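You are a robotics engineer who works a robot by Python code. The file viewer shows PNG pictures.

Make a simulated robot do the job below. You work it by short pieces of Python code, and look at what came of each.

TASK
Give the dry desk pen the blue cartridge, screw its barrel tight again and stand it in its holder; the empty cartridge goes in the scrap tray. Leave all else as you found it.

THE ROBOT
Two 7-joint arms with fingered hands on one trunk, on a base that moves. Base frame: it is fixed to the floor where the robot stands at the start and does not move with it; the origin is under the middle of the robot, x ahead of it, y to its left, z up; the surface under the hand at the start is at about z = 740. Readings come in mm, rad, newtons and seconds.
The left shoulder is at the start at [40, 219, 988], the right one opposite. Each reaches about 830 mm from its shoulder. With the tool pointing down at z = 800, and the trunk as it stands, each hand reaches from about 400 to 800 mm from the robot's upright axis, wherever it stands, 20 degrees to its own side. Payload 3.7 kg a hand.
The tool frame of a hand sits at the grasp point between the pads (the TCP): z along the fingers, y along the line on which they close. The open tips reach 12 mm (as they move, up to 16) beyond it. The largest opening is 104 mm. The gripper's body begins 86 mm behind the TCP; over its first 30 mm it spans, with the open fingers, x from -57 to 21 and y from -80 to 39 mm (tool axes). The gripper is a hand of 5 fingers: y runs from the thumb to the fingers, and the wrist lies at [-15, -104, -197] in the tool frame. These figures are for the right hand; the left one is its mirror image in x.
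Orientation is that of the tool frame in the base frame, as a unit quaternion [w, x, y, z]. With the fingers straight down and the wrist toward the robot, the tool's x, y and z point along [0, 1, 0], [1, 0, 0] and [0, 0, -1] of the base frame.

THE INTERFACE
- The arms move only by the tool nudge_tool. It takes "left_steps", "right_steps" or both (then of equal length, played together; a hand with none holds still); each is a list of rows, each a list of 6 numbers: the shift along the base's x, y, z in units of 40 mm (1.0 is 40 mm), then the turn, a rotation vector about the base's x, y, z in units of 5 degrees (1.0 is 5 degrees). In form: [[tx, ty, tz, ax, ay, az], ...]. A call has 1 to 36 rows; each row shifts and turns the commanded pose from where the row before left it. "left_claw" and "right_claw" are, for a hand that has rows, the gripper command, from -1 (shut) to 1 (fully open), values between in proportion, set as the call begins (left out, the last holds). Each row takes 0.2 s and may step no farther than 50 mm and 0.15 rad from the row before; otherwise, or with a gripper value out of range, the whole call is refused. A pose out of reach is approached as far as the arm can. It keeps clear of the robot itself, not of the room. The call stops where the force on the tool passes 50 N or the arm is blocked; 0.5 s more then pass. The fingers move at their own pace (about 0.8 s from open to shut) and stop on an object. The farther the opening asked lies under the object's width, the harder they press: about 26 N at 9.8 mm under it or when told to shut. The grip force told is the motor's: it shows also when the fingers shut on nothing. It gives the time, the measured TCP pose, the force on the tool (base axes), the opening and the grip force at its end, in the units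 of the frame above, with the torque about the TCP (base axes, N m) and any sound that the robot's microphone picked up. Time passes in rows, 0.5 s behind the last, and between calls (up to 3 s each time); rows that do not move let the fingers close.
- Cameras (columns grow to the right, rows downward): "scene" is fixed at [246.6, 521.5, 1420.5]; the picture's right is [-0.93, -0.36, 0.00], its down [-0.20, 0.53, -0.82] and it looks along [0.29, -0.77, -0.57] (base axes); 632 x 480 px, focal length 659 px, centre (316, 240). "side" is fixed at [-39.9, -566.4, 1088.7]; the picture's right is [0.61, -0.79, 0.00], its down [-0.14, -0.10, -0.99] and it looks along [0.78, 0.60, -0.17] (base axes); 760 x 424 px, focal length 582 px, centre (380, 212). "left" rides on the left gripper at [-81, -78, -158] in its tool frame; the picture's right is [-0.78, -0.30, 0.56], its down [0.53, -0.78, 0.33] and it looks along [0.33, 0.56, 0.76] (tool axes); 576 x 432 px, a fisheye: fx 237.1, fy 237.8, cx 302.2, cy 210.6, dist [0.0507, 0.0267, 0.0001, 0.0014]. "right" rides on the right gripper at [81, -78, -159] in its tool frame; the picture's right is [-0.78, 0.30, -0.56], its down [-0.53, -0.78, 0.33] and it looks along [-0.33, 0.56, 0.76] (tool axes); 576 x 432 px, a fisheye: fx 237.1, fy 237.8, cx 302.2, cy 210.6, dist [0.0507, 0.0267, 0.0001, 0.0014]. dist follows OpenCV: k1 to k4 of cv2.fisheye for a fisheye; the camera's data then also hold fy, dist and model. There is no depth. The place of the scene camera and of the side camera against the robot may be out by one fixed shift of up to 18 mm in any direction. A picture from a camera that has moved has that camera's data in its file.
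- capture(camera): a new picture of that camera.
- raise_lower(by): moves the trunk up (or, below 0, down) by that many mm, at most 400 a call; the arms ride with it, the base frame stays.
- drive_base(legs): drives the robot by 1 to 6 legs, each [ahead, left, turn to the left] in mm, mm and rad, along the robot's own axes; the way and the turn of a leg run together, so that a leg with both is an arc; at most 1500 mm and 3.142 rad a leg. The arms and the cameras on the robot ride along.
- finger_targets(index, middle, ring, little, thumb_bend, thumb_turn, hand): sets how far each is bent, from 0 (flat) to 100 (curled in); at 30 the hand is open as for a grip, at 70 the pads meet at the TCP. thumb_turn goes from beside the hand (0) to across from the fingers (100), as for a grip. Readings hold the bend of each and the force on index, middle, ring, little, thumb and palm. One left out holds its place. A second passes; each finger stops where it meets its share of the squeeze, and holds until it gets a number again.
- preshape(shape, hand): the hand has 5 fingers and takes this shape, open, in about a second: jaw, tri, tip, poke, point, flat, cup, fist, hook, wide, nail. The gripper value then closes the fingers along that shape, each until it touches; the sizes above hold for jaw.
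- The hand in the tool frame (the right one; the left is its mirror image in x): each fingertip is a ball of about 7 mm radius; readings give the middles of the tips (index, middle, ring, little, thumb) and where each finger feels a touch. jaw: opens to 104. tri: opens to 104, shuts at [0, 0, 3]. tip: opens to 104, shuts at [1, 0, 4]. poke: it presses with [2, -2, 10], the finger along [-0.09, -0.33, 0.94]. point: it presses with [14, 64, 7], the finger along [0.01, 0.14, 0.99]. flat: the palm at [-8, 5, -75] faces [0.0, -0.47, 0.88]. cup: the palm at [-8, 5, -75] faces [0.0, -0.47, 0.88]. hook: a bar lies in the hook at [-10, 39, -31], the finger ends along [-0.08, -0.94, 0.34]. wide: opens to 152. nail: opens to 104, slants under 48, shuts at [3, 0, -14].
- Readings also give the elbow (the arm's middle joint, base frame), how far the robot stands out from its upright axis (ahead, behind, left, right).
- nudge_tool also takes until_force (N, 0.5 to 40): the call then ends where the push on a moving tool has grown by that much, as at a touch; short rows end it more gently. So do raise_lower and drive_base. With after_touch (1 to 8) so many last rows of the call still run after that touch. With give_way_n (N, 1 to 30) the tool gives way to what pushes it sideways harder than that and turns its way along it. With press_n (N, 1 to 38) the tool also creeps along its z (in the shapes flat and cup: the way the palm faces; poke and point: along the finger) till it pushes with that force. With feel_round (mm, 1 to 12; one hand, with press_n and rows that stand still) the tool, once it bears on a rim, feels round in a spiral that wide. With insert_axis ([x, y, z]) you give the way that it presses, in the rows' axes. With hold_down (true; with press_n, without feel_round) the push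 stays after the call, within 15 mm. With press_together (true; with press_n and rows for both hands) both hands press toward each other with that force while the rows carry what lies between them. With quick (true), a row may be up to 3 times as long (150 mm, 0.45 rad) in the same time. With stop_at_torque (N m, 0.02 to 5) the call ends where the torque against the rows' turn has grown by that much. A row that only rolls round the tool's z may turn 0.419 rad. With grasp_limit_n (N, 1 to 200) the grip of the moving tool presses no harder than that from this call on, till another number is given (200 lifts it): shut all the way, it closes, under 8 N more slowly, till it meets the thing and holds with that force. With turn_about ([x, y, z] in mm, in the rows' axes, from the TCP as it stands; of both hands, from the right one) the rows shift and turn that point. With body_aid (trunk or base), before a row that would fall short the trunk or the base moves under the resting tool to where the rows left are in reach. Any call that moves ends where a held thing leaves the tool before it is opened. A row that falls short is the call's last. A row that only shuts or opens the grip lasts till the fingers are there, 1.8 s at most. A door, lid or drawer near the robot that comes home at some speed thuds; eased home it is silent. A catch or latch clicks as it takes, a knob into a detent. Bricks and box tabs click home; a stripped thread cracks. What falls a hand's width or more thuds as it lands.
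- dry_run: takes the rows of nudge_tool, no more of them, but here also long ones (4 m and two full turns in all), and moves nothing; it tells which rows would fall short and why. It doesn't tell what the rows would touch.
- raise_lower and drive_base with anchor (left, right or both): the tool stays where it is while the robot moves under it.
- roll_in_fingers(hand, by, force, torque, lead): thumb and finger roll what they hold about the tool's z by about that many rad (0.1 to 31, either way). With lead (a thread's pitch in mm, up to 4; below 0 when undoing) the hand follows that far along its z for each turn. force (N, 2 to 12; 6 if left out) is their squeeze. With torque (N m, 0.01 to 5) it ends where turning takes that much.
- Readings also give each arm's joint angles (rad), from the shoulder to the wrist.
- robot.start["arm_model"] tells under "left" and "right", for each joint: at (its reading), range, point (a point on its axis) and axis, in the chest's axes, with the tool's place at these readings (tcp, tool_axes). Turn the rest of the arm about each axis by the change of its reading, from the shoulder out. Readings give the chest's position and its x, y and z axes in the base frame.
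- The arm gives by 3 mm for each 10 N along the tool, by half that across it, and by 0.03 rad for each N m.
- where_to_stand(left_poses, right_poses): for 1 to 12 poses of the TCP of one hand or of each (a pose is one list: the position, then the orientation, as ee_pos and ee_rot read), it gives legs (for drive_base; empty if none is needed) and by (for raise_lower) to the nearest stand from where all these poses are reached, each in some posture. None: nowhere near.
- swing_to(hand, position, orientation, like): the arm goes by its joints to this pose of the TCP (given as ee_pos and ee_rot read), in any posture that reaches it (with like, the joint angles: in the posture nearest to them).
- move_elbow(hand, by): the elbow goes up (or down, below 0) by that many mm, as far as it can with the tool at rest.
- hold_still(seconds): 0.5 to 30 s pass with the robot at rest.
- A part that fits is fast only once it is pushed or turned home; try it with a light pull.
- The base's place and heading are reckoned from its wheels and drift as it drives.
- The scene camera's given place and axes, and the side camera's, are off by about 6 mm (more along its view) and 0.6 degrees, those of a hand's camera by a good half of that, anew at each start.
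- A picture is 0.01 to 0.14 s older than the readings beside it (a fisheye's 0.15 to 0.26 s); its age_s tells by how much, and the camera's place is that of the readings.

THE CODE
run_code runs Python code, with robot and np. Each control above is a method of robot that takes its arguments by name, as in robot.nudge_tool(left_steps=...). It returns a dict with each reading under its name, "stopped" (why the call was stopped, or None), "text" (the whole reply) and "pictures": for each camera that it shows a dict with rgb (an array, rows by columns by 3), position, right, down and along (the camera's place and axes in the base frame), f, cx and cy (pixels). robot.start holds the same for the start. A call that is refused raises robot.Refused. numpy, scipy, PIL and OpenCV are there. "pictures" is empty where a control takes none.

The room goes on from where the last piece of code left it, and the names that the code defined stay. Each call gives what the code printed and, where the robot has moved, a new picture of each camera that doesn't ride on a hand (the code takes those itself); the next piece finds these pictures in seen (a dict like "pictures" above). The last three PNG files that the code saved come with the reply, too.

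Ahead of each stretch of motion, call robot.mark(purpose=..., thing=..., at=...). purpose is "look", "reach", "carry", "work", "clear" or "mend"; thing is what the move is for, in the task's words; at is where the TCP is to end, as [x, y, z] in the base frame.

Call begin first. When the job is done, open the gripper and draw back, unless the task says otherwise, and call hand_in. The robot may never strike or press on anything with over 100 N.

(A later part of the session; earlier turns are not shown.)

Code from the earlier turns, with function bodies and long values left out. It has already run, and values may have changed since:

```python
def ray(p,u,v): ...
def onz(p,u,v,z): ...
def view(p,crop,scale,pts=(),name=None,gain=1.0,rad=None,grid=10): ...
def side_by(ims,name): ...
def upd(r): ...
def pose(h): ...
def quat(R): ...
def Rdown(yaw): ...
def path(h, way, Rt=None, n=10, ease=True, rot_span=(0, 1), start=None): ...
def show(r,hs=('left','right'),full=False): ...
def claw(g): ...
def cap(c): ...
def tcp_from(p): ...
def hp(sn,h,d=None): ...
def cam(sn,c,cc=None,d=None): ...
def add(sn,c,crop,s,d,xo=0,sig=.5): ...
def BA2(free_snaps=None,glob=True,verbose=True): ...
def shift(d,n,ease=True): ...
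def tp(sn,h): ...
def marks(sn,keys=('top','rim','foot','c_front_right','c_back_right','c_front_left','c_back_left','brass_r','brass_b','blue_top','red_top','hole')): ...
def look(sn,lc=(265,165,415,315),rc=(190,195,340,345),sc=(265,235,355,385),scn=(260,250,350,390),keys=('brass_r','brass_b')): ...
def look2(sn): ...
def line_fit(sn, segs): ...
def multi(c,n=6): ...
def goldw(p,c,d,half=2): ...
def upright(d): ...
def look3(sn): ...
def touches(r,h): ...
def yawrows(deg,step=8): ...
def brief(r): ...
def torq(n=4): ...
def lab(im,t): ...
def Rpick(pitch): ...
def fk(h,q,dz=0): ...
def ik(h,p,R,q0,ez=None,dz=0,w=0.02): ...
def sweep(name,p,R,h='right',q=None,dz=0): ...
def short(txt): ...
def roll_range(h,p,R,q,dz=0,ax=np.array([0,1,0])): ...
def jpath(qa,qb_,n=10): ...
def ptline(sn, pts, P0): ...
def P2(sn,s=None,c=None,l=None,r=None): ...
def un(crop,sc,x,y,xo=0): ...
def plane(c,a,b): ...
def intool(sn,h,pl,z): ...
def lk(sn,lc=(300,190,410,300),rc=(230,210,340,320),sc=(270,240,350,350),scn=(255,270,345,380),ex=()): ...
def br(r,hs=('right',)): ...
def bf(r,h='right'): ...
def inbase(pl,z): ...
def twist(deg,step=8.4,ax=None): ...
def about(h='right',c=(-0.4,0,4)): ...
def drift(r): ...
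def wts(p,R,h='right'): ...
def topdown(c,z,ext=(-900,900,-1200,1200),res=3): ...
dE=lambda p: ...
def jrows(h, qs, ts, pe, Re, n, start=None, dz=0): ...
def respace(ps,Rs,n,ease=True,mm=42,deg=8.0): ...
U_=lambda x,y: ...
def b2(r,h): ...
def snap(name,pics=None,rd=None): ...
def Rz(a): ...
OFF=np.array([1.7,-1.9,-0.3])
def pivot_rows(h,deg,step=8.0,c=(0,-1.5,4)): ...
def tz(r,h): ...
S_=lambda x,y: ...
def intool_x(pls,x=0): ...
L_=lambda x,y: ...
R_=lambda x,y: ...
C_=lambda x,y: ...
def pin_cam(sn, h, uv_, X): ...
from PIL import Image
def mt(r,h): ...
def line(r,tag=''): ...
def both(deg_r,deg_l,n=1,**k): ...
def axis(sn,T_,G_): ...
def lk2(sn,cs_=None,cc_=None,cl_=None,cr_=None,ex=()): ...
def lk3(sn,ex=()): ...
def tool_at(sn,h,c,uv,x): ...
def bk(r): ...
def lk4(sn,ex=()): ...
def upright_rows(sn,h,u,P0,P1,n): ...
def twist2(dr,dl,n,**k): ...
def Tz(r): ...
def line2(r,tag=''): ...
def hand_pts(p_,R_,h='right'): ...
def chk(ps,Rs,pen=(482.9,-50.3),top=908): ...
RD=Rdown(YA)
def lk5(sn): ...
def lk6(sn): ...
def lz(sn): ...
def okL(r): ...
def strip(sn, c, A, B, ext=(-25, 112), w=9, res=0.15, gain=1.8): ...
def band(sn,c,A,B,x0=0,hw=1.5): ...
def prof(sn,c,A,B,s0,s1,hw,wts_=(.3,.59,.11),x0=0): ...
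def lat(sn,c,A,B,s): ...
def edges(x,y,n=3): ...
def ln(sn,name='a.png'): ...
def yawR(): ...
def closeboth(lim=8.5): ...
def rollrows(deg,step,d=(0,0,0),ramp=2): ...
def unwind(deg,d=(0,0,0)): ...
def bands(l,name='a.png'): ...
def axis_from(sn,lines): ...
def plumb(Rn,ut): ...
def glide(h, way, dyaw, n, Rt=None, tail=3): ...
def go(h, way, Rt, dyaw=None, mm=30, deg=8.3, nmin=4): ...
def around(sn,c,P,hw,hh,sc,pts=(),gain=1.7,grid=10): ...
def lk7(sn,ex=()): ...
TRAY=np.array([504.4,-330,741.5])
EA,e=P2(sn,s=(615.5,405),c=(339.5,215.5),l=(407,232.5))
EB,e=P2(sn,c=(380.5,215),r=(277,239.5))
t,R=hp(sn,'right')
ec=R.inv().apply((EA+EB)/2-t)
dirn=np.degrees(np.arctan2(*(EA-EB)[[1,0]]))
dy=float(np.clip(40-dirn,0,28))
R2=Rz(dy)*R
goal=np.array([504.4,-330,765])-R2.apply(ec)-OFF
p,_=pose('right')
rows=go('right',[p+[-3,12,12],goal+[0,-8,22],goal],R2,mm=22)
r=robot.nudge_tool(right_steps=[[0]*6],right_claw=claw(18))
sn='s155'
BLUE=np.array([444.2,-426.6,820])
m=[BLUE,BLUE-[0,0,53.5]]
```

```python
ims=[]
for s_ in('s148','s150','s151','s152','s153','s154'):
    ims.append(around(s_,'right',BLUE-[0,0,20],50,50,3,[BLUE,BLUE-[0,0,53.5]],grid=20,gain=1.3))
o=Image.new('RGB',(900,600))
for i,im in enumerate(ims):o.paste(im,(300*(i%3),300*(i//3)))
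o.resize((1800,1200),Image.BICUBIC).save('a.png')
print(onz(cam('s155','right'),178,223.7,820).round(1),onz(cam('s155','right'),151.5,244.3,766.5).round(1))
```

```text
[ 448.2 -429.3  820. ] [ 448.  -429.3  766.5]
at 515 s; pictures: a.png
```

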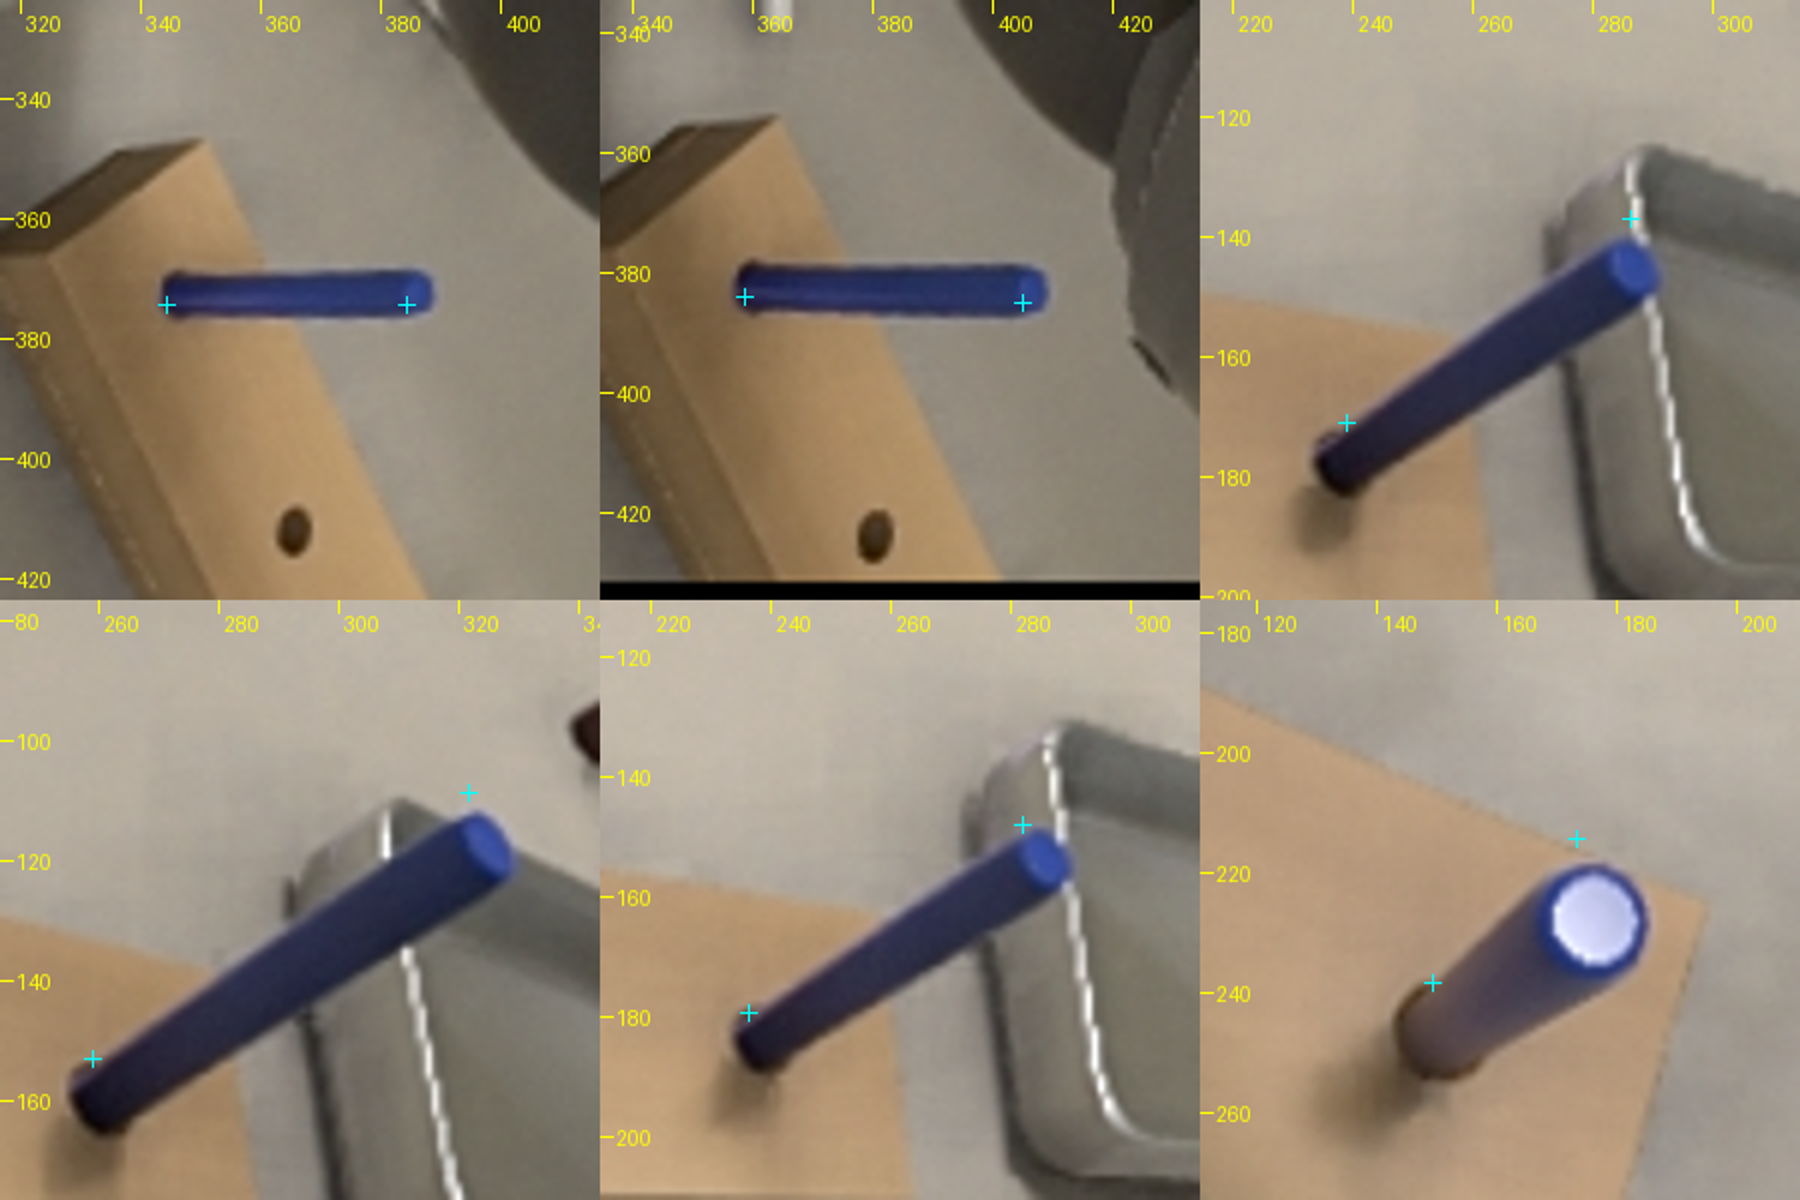

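```python
BLUE=np.array([446.5,-427.7,820.]);tgt=BLUE+[0,0,-17+3.4]-RD.apply([0.3,-0.7,0])-OFF;print(tgt)
robot.mark(purpose='reach',thing='blue cartridge',at=[float(x) for x in tgt.round(1)])
y0=yawR();rows=go('right',[(499,-334,815),(478,-375,865)],Rdown(70),70-y0);print(len(rows))
r=robot.nudge_tool(right_steps=rows);upd(r)
r=robot.preshape(shape='tip',hand='right');upd(r)
rows=go('right',[tgt+[0,0,52],tgt+[0,0,36]],RD,15-yawR());print(len(rows))
r=robot.nudge_tool(right_steps=rows,right_claw=claw(22));upd(r);br(r,('right',))
def lkb(sn):
    snap(sn);m=list(tp(sn,'right')[[0,4]])+[BLUE,BLUE-[0,0,53.5]]
    side_by([around(sn,'scene',BLUE+[0,0,0],28,35,13,m,gain=1.4),around(sn,'right',BLUE-[0,0,10],50,50,9.1,m,grid=20,gain=1.5)],'a.png')
    side_by([view(cam(sn,'side'),(545,360,625,424),11,m,gain=1.4,grid=10),around(sn,'left',BLUE,25,25,14,m,grid=10,gain=1.4)],'b.png')
lkb('s156')
```

```text
[ 445.55379379 -425.90860442  806.7       ]
10
10
t 520.4 
   r [446.0, -424.5, 844.5] F [-0.6, 0.1, -0.1] T [-0.02, 0.0, -0.02] ff [0.0, 0.1, 0.1] tips [[1.8, 17.8, 4.2], [-9.5, -3.8, -47.1], [-0.5, -18.7, 2.6]] tch []
at 520 s; pictures: scene, side, a.png, b.png
```

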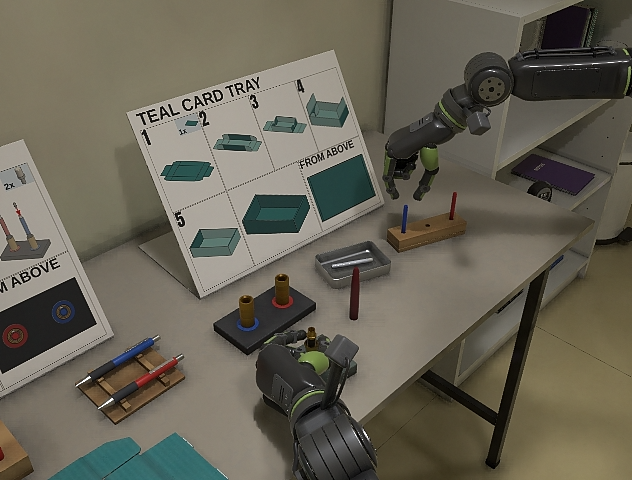

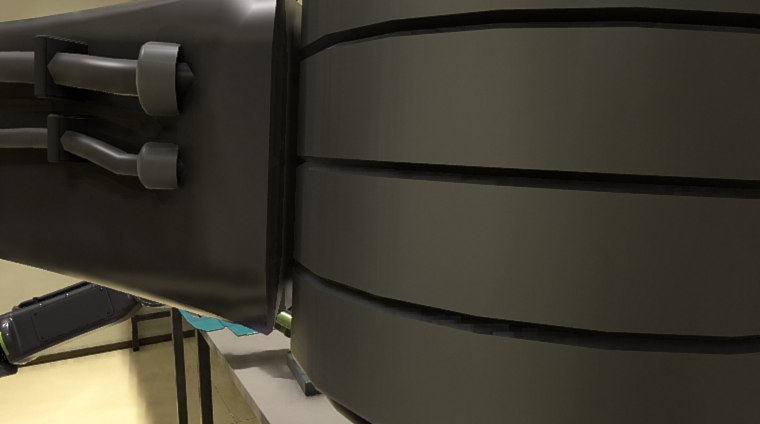

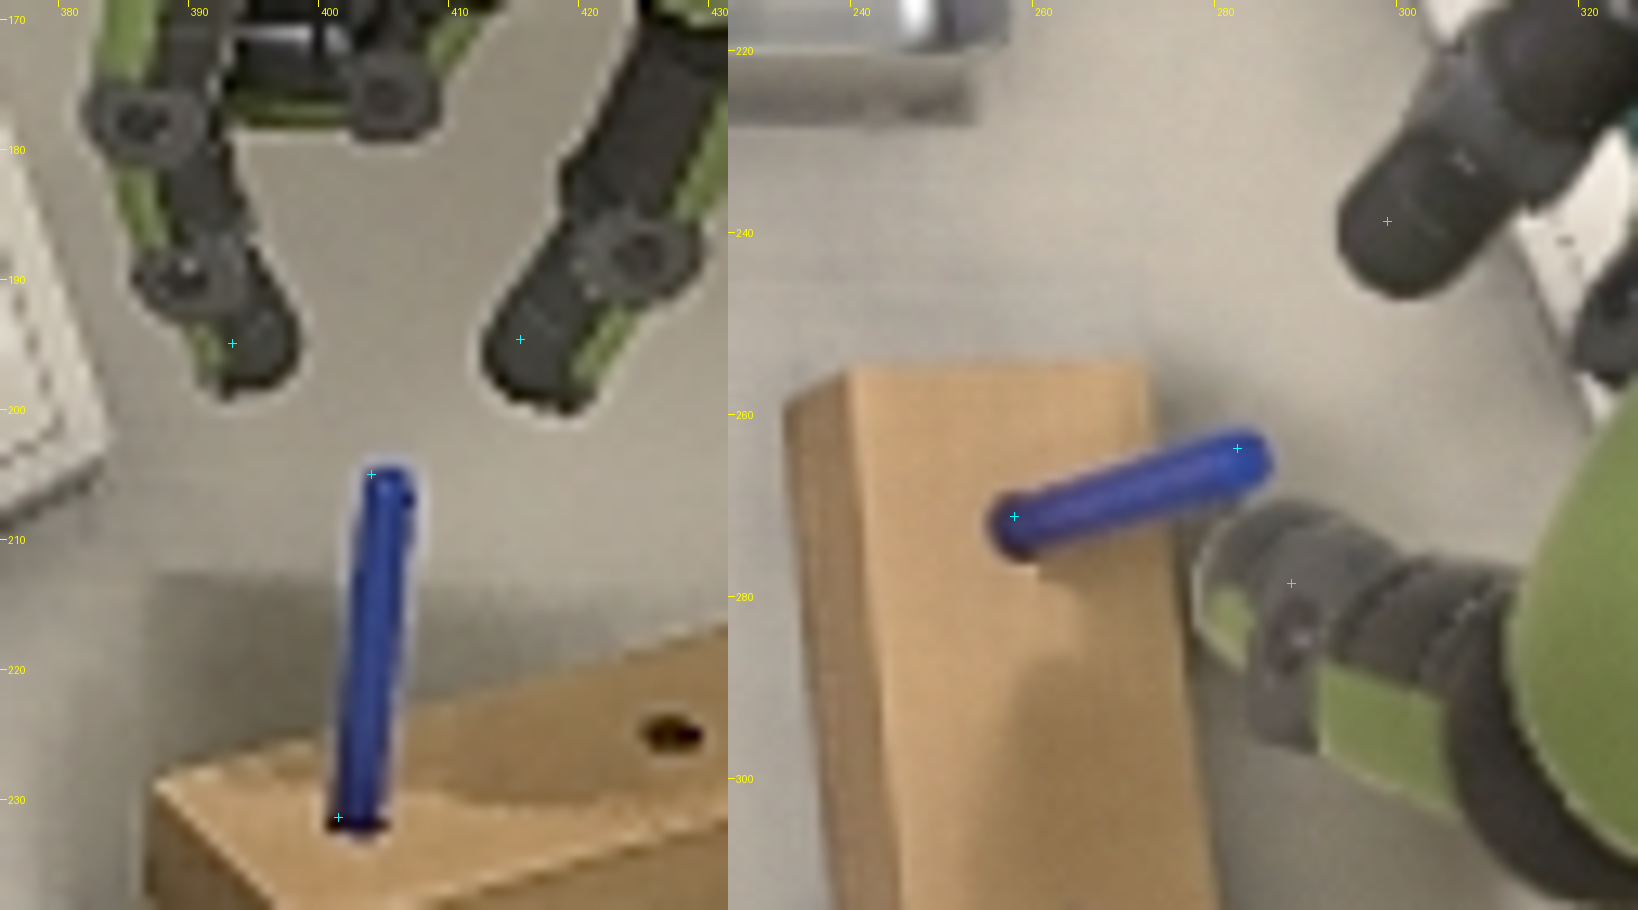

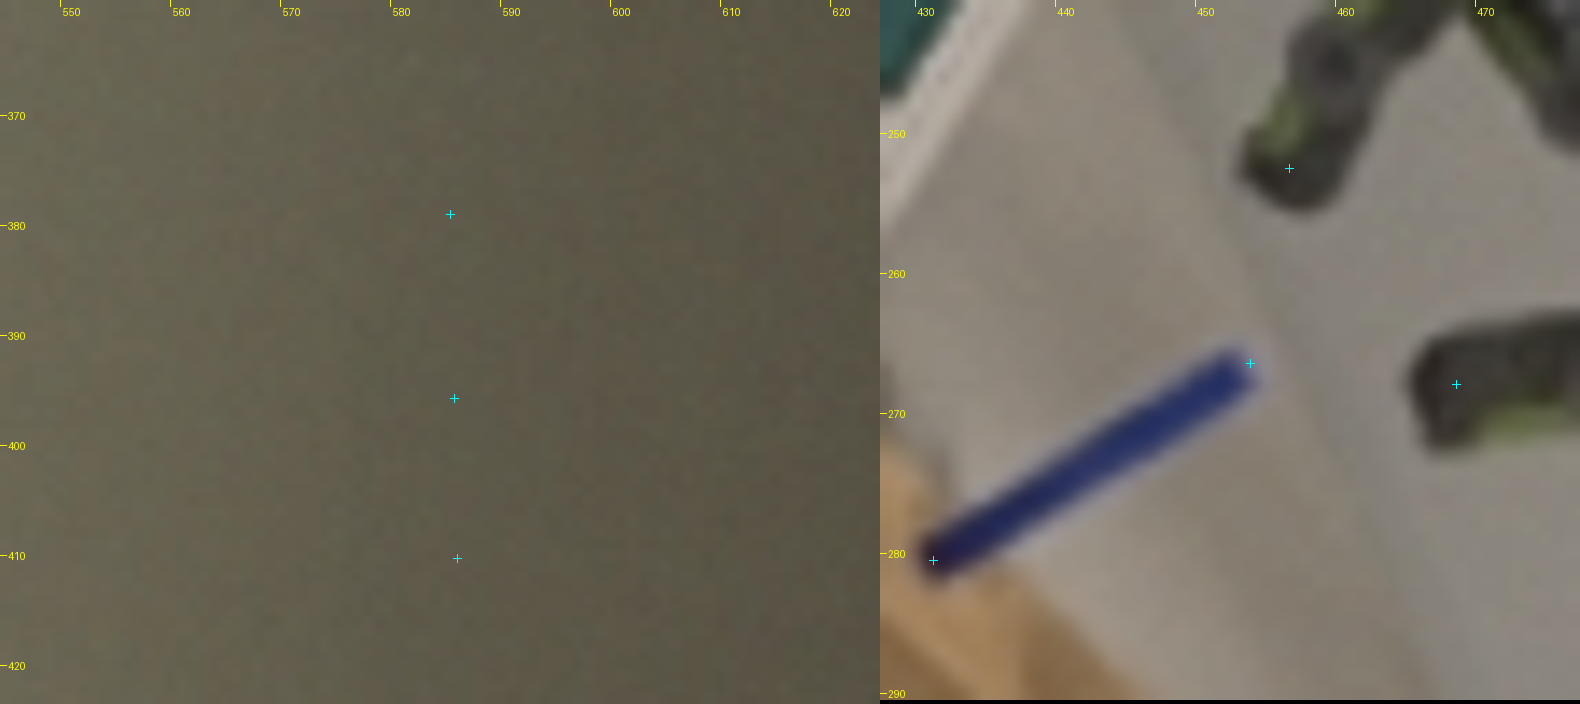

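```python
sn='s156';print(r['right_elbow'],r['right_joint angles'])
def intool(sn,uv,z,h='right'):
    t,R=hp(sn,h);o,d=ray(cam(sn,h),*uv);o=R.inv().apply(o-t);d=R.inv().apply(d);return (o+d*(z-o[2])/d[2]).round(2)
for z in(22,24,26): print(intool(sn,(282.8,265),z),intool(sn,(258.6,272.3),z+53.5))
print('tips',intool(sn,(301,239.5),4.2),intool(sn,(287.7,279),2.6))
Bt,e=P2(sn,c=(405.4,205.6),l=(453,266.8),r=(282.8,265));print(Bt,e)
t,R=hp(sn,'right');print(R.inv().apply(Bt-t),R.apply([0,0,1]))
```

```text
[64.8, -533.1, 1068.7] [1.681, 1.539, -1.766, 1.852, 1.508, -0.843, 0.063]
[-0.53 -3.17 22.  ] [-0.94 -2.73 75.5 ]
[-1.42 -2.37 24.  ] [-1.63 -2.1  77.5 ]
[-2.31 -1.56 26.  ] [-2.32 -1.47 79.5 ]
tips [-0.2  18.26  4.2 ] [-1.000e-02 -1.931e+01  2.600e+00]
[ 446.1 -429.3  818. ] [1.6, 1.0, 0.7]
[-2.28983328 -2.23633082 26.21384153] [-8.56540477e-04 -4.39077058e-03 -9.99989994e-01]
at 520 s; pictures: none, as the robot has not moved
```

```python
rows=path('right',[pose('right')[0]+[-0.6,-2.6,-14],pose('right')[0]+[-0.6,-2.6,-39.5]],None,6)
r=robot.nudge_tool(right_steps=rows,right_claw=claw(15));upd(r);br(r,('right',));lkb('s157')
```

```text
t 522.1 
   r [445.6, -426.3, 804.9] F [0.0, 0.0, 0.7] T [0.01, 0.02, -0.02] ff [0.1, 0.0, 0.0] tips [[1.0, 13.3, 4.8], [-7.5, -3.8, -47.9], [0.8, -15.1, 2.5]] tch []
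at 522 s; pictures: scene, side, a.png, b.png
```

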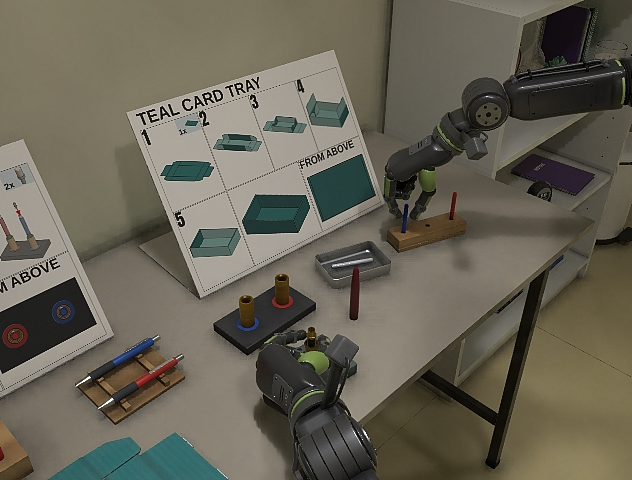

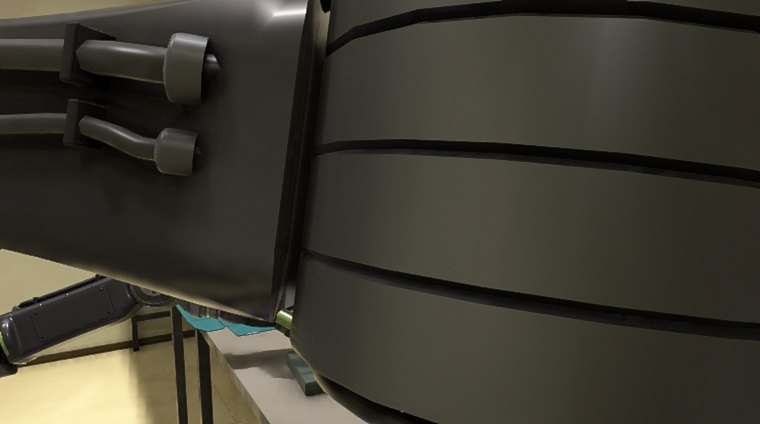

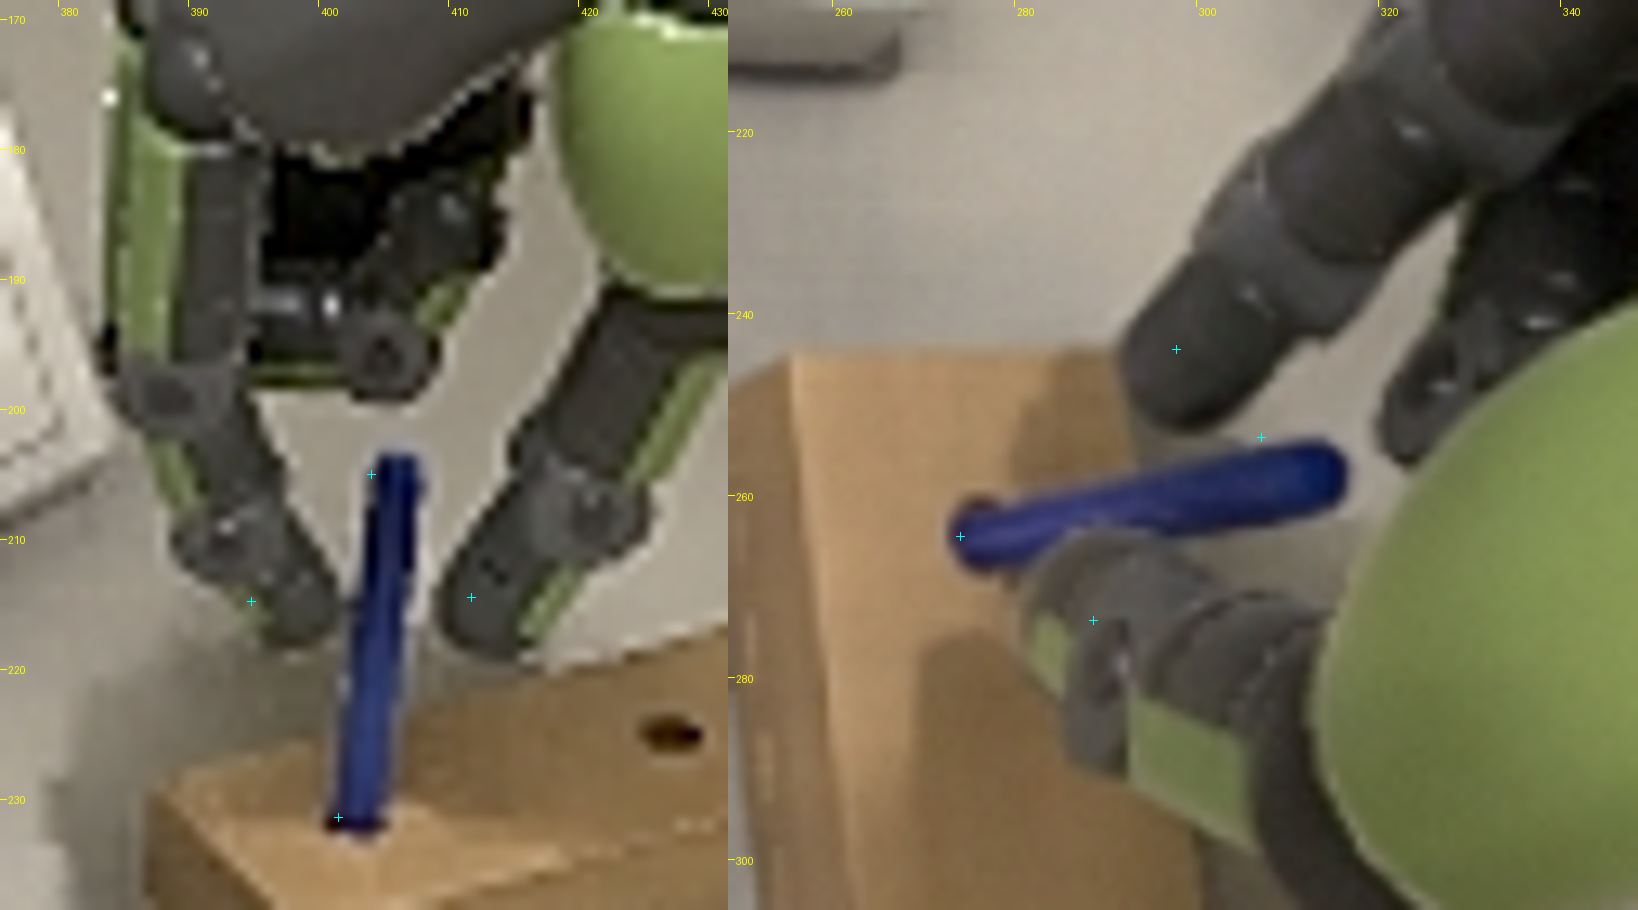

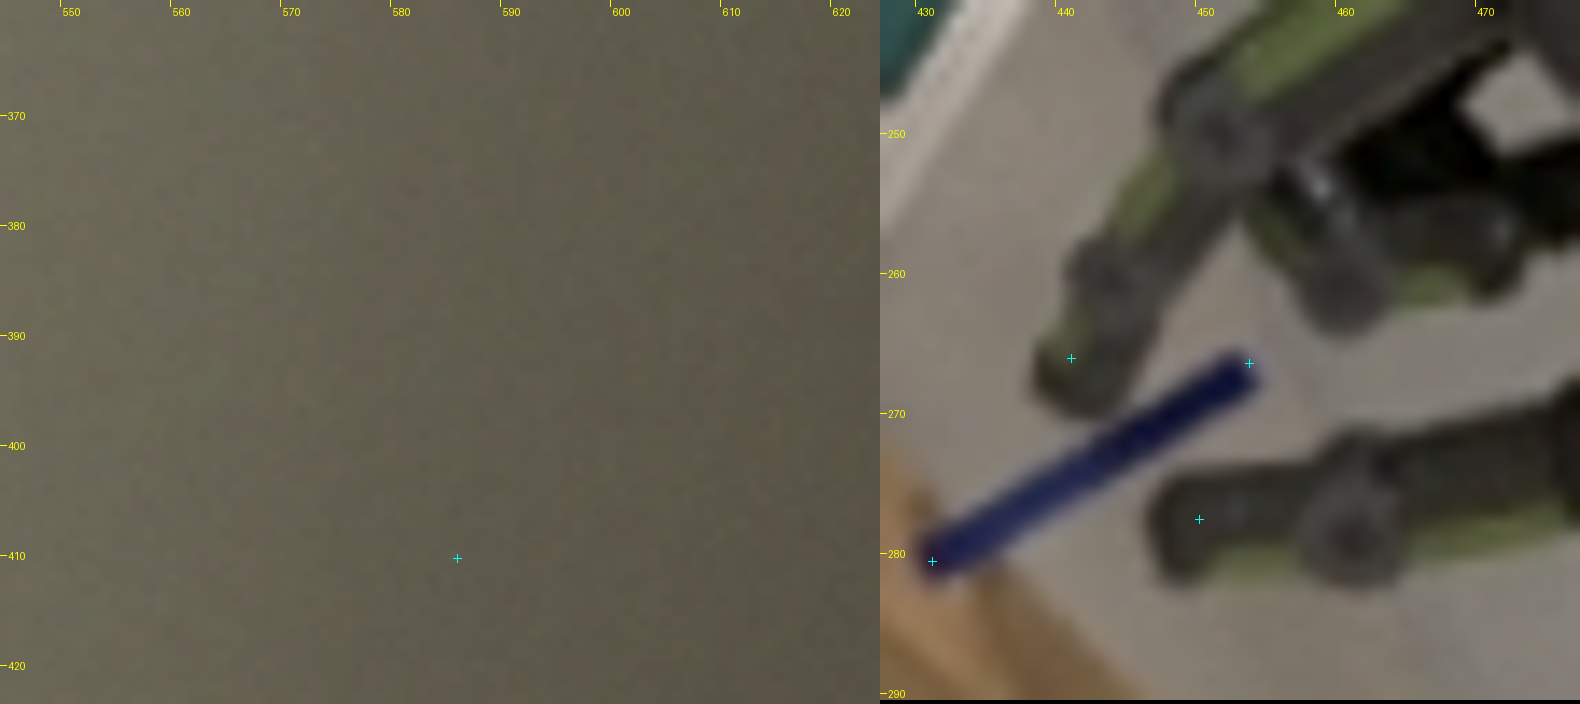

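```python
sn='s157'
for z in(-10,-13,-16): print(intool(sn,(313,258),z),intool(sn,(276.3,264.3),z+52))
for z in(1,3.5,6): print('mid',intool(sn,(296,261),z))
print('tips',intool(sn,(298.8,245.5),4.5),intool(sn,(289,273.5),2.6))
side_by([view(cam('s156','scene'),(392,198,416,238),22,[],gain=1.4,grid=5),view(cam('s157','scene'),(392,198,416,238),22,[],gain=1.4,grid=5),view(cam('s157','right'),(265,235,325,285),14,[],gain=1.6,grid=5)],'a.png')
```

```text
[ -8.64   1.55 -10.  ] [-2.79  2.22 42.  ]
[ -6.85  -0.02 -13.  ] [-1.56  1.05 39.  ]
[ -5.07  -1.59 -16.  ] [-0.32 -0.12 36.  ]
mid [-0.84 -3.04  1.  ]
mid [-2.1  -1.89  3.5 ]
mid [-3.37 -0.74  6.  ]
tips [-0.28 12.32  4.5 ] [  0.53 -14.74   2.6 ]
at 522 s; pictures: a.png
```

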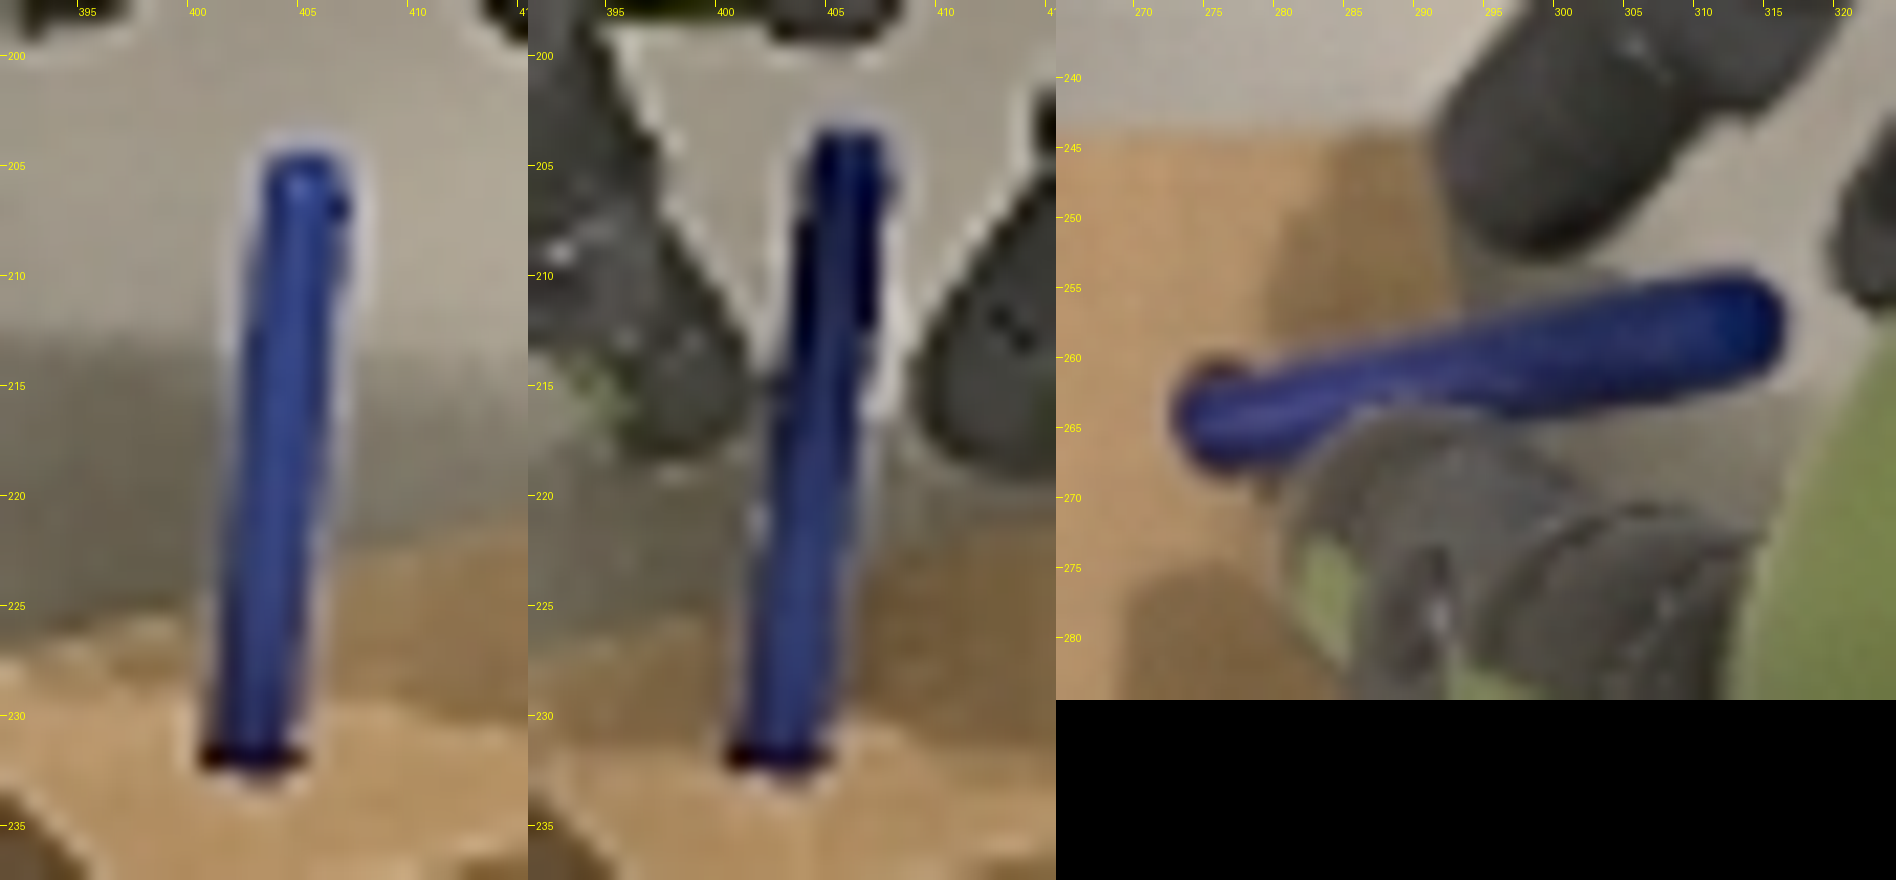

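```python
snap('s158');sn='s158'
side_by([view(cam(sn,'scene'),(388,198,420,238),22,[],gain=1.4,grid=5),view(cam(sn,'right'),(265,235,325,285),17,[],gain=1.6,grid=5)],'a.png')
view(cam(sn,'left'),(425,250,470,290),22,[],gain=1.6,grid=5,name='b.png')
```

```text
at 522 s; pictures: a.png, b.png
```

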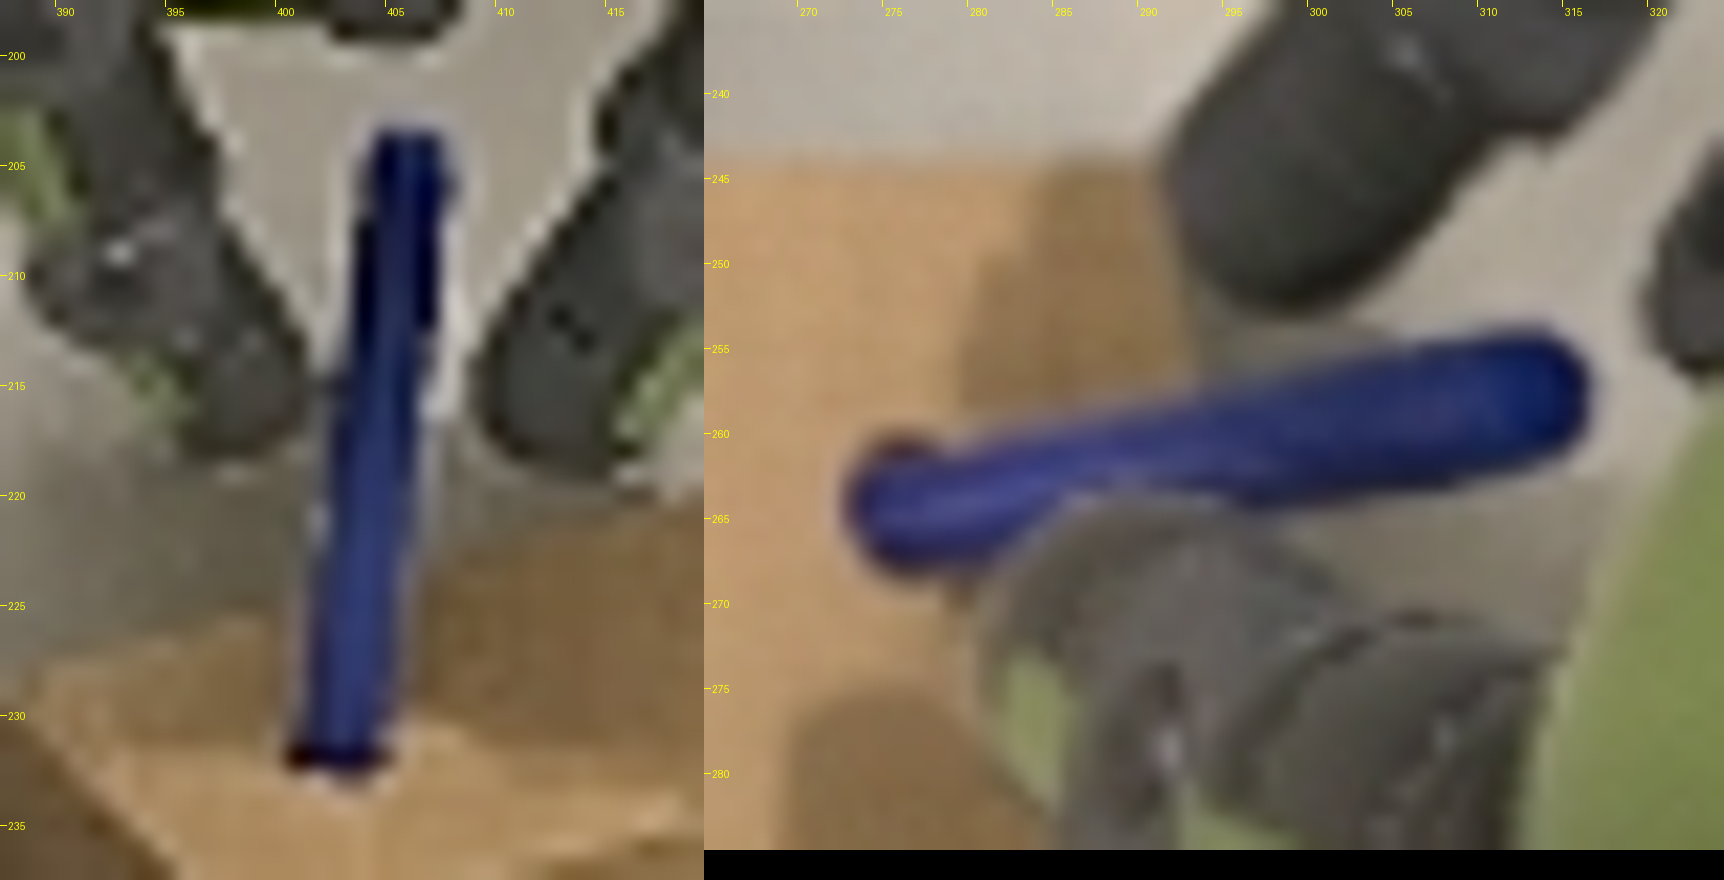

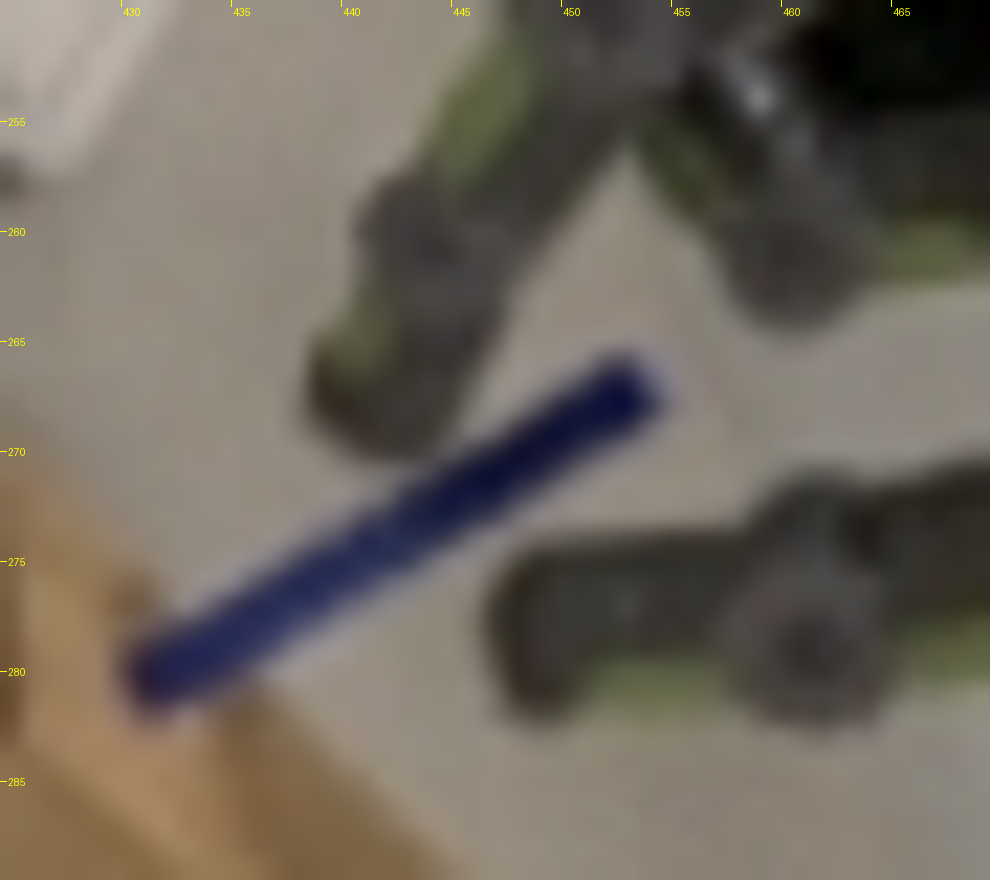

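```python
r=robot.nudge_tool(right_steps=shift((2.2,-5.0,0.3),2));upd(r);br(r,('right',))
snap('s159');sn='s159'
side_by([view(cam(sn,'scene'),(388,198,420,238),22,[],gain=1.4,grid=5),view(cam(sn,'right'),(265,235,325,285),17,[],gain=1.6,grid=5)],'a.png')
```

```text
t 522.8 
   r [446.2, -430.7, 804.7] F [-0.3, 0.0, 0.8] T [-0.03, -0.01, 0.0] ff [0.1, 0.1, 0.0] tips [[-0.3, 13.3, 3.3], [-7.9, -4.3, -46.9], [0.5, -16.0, 3.1]] tch []
at 523 s; pictures: scene, side, a.png
```

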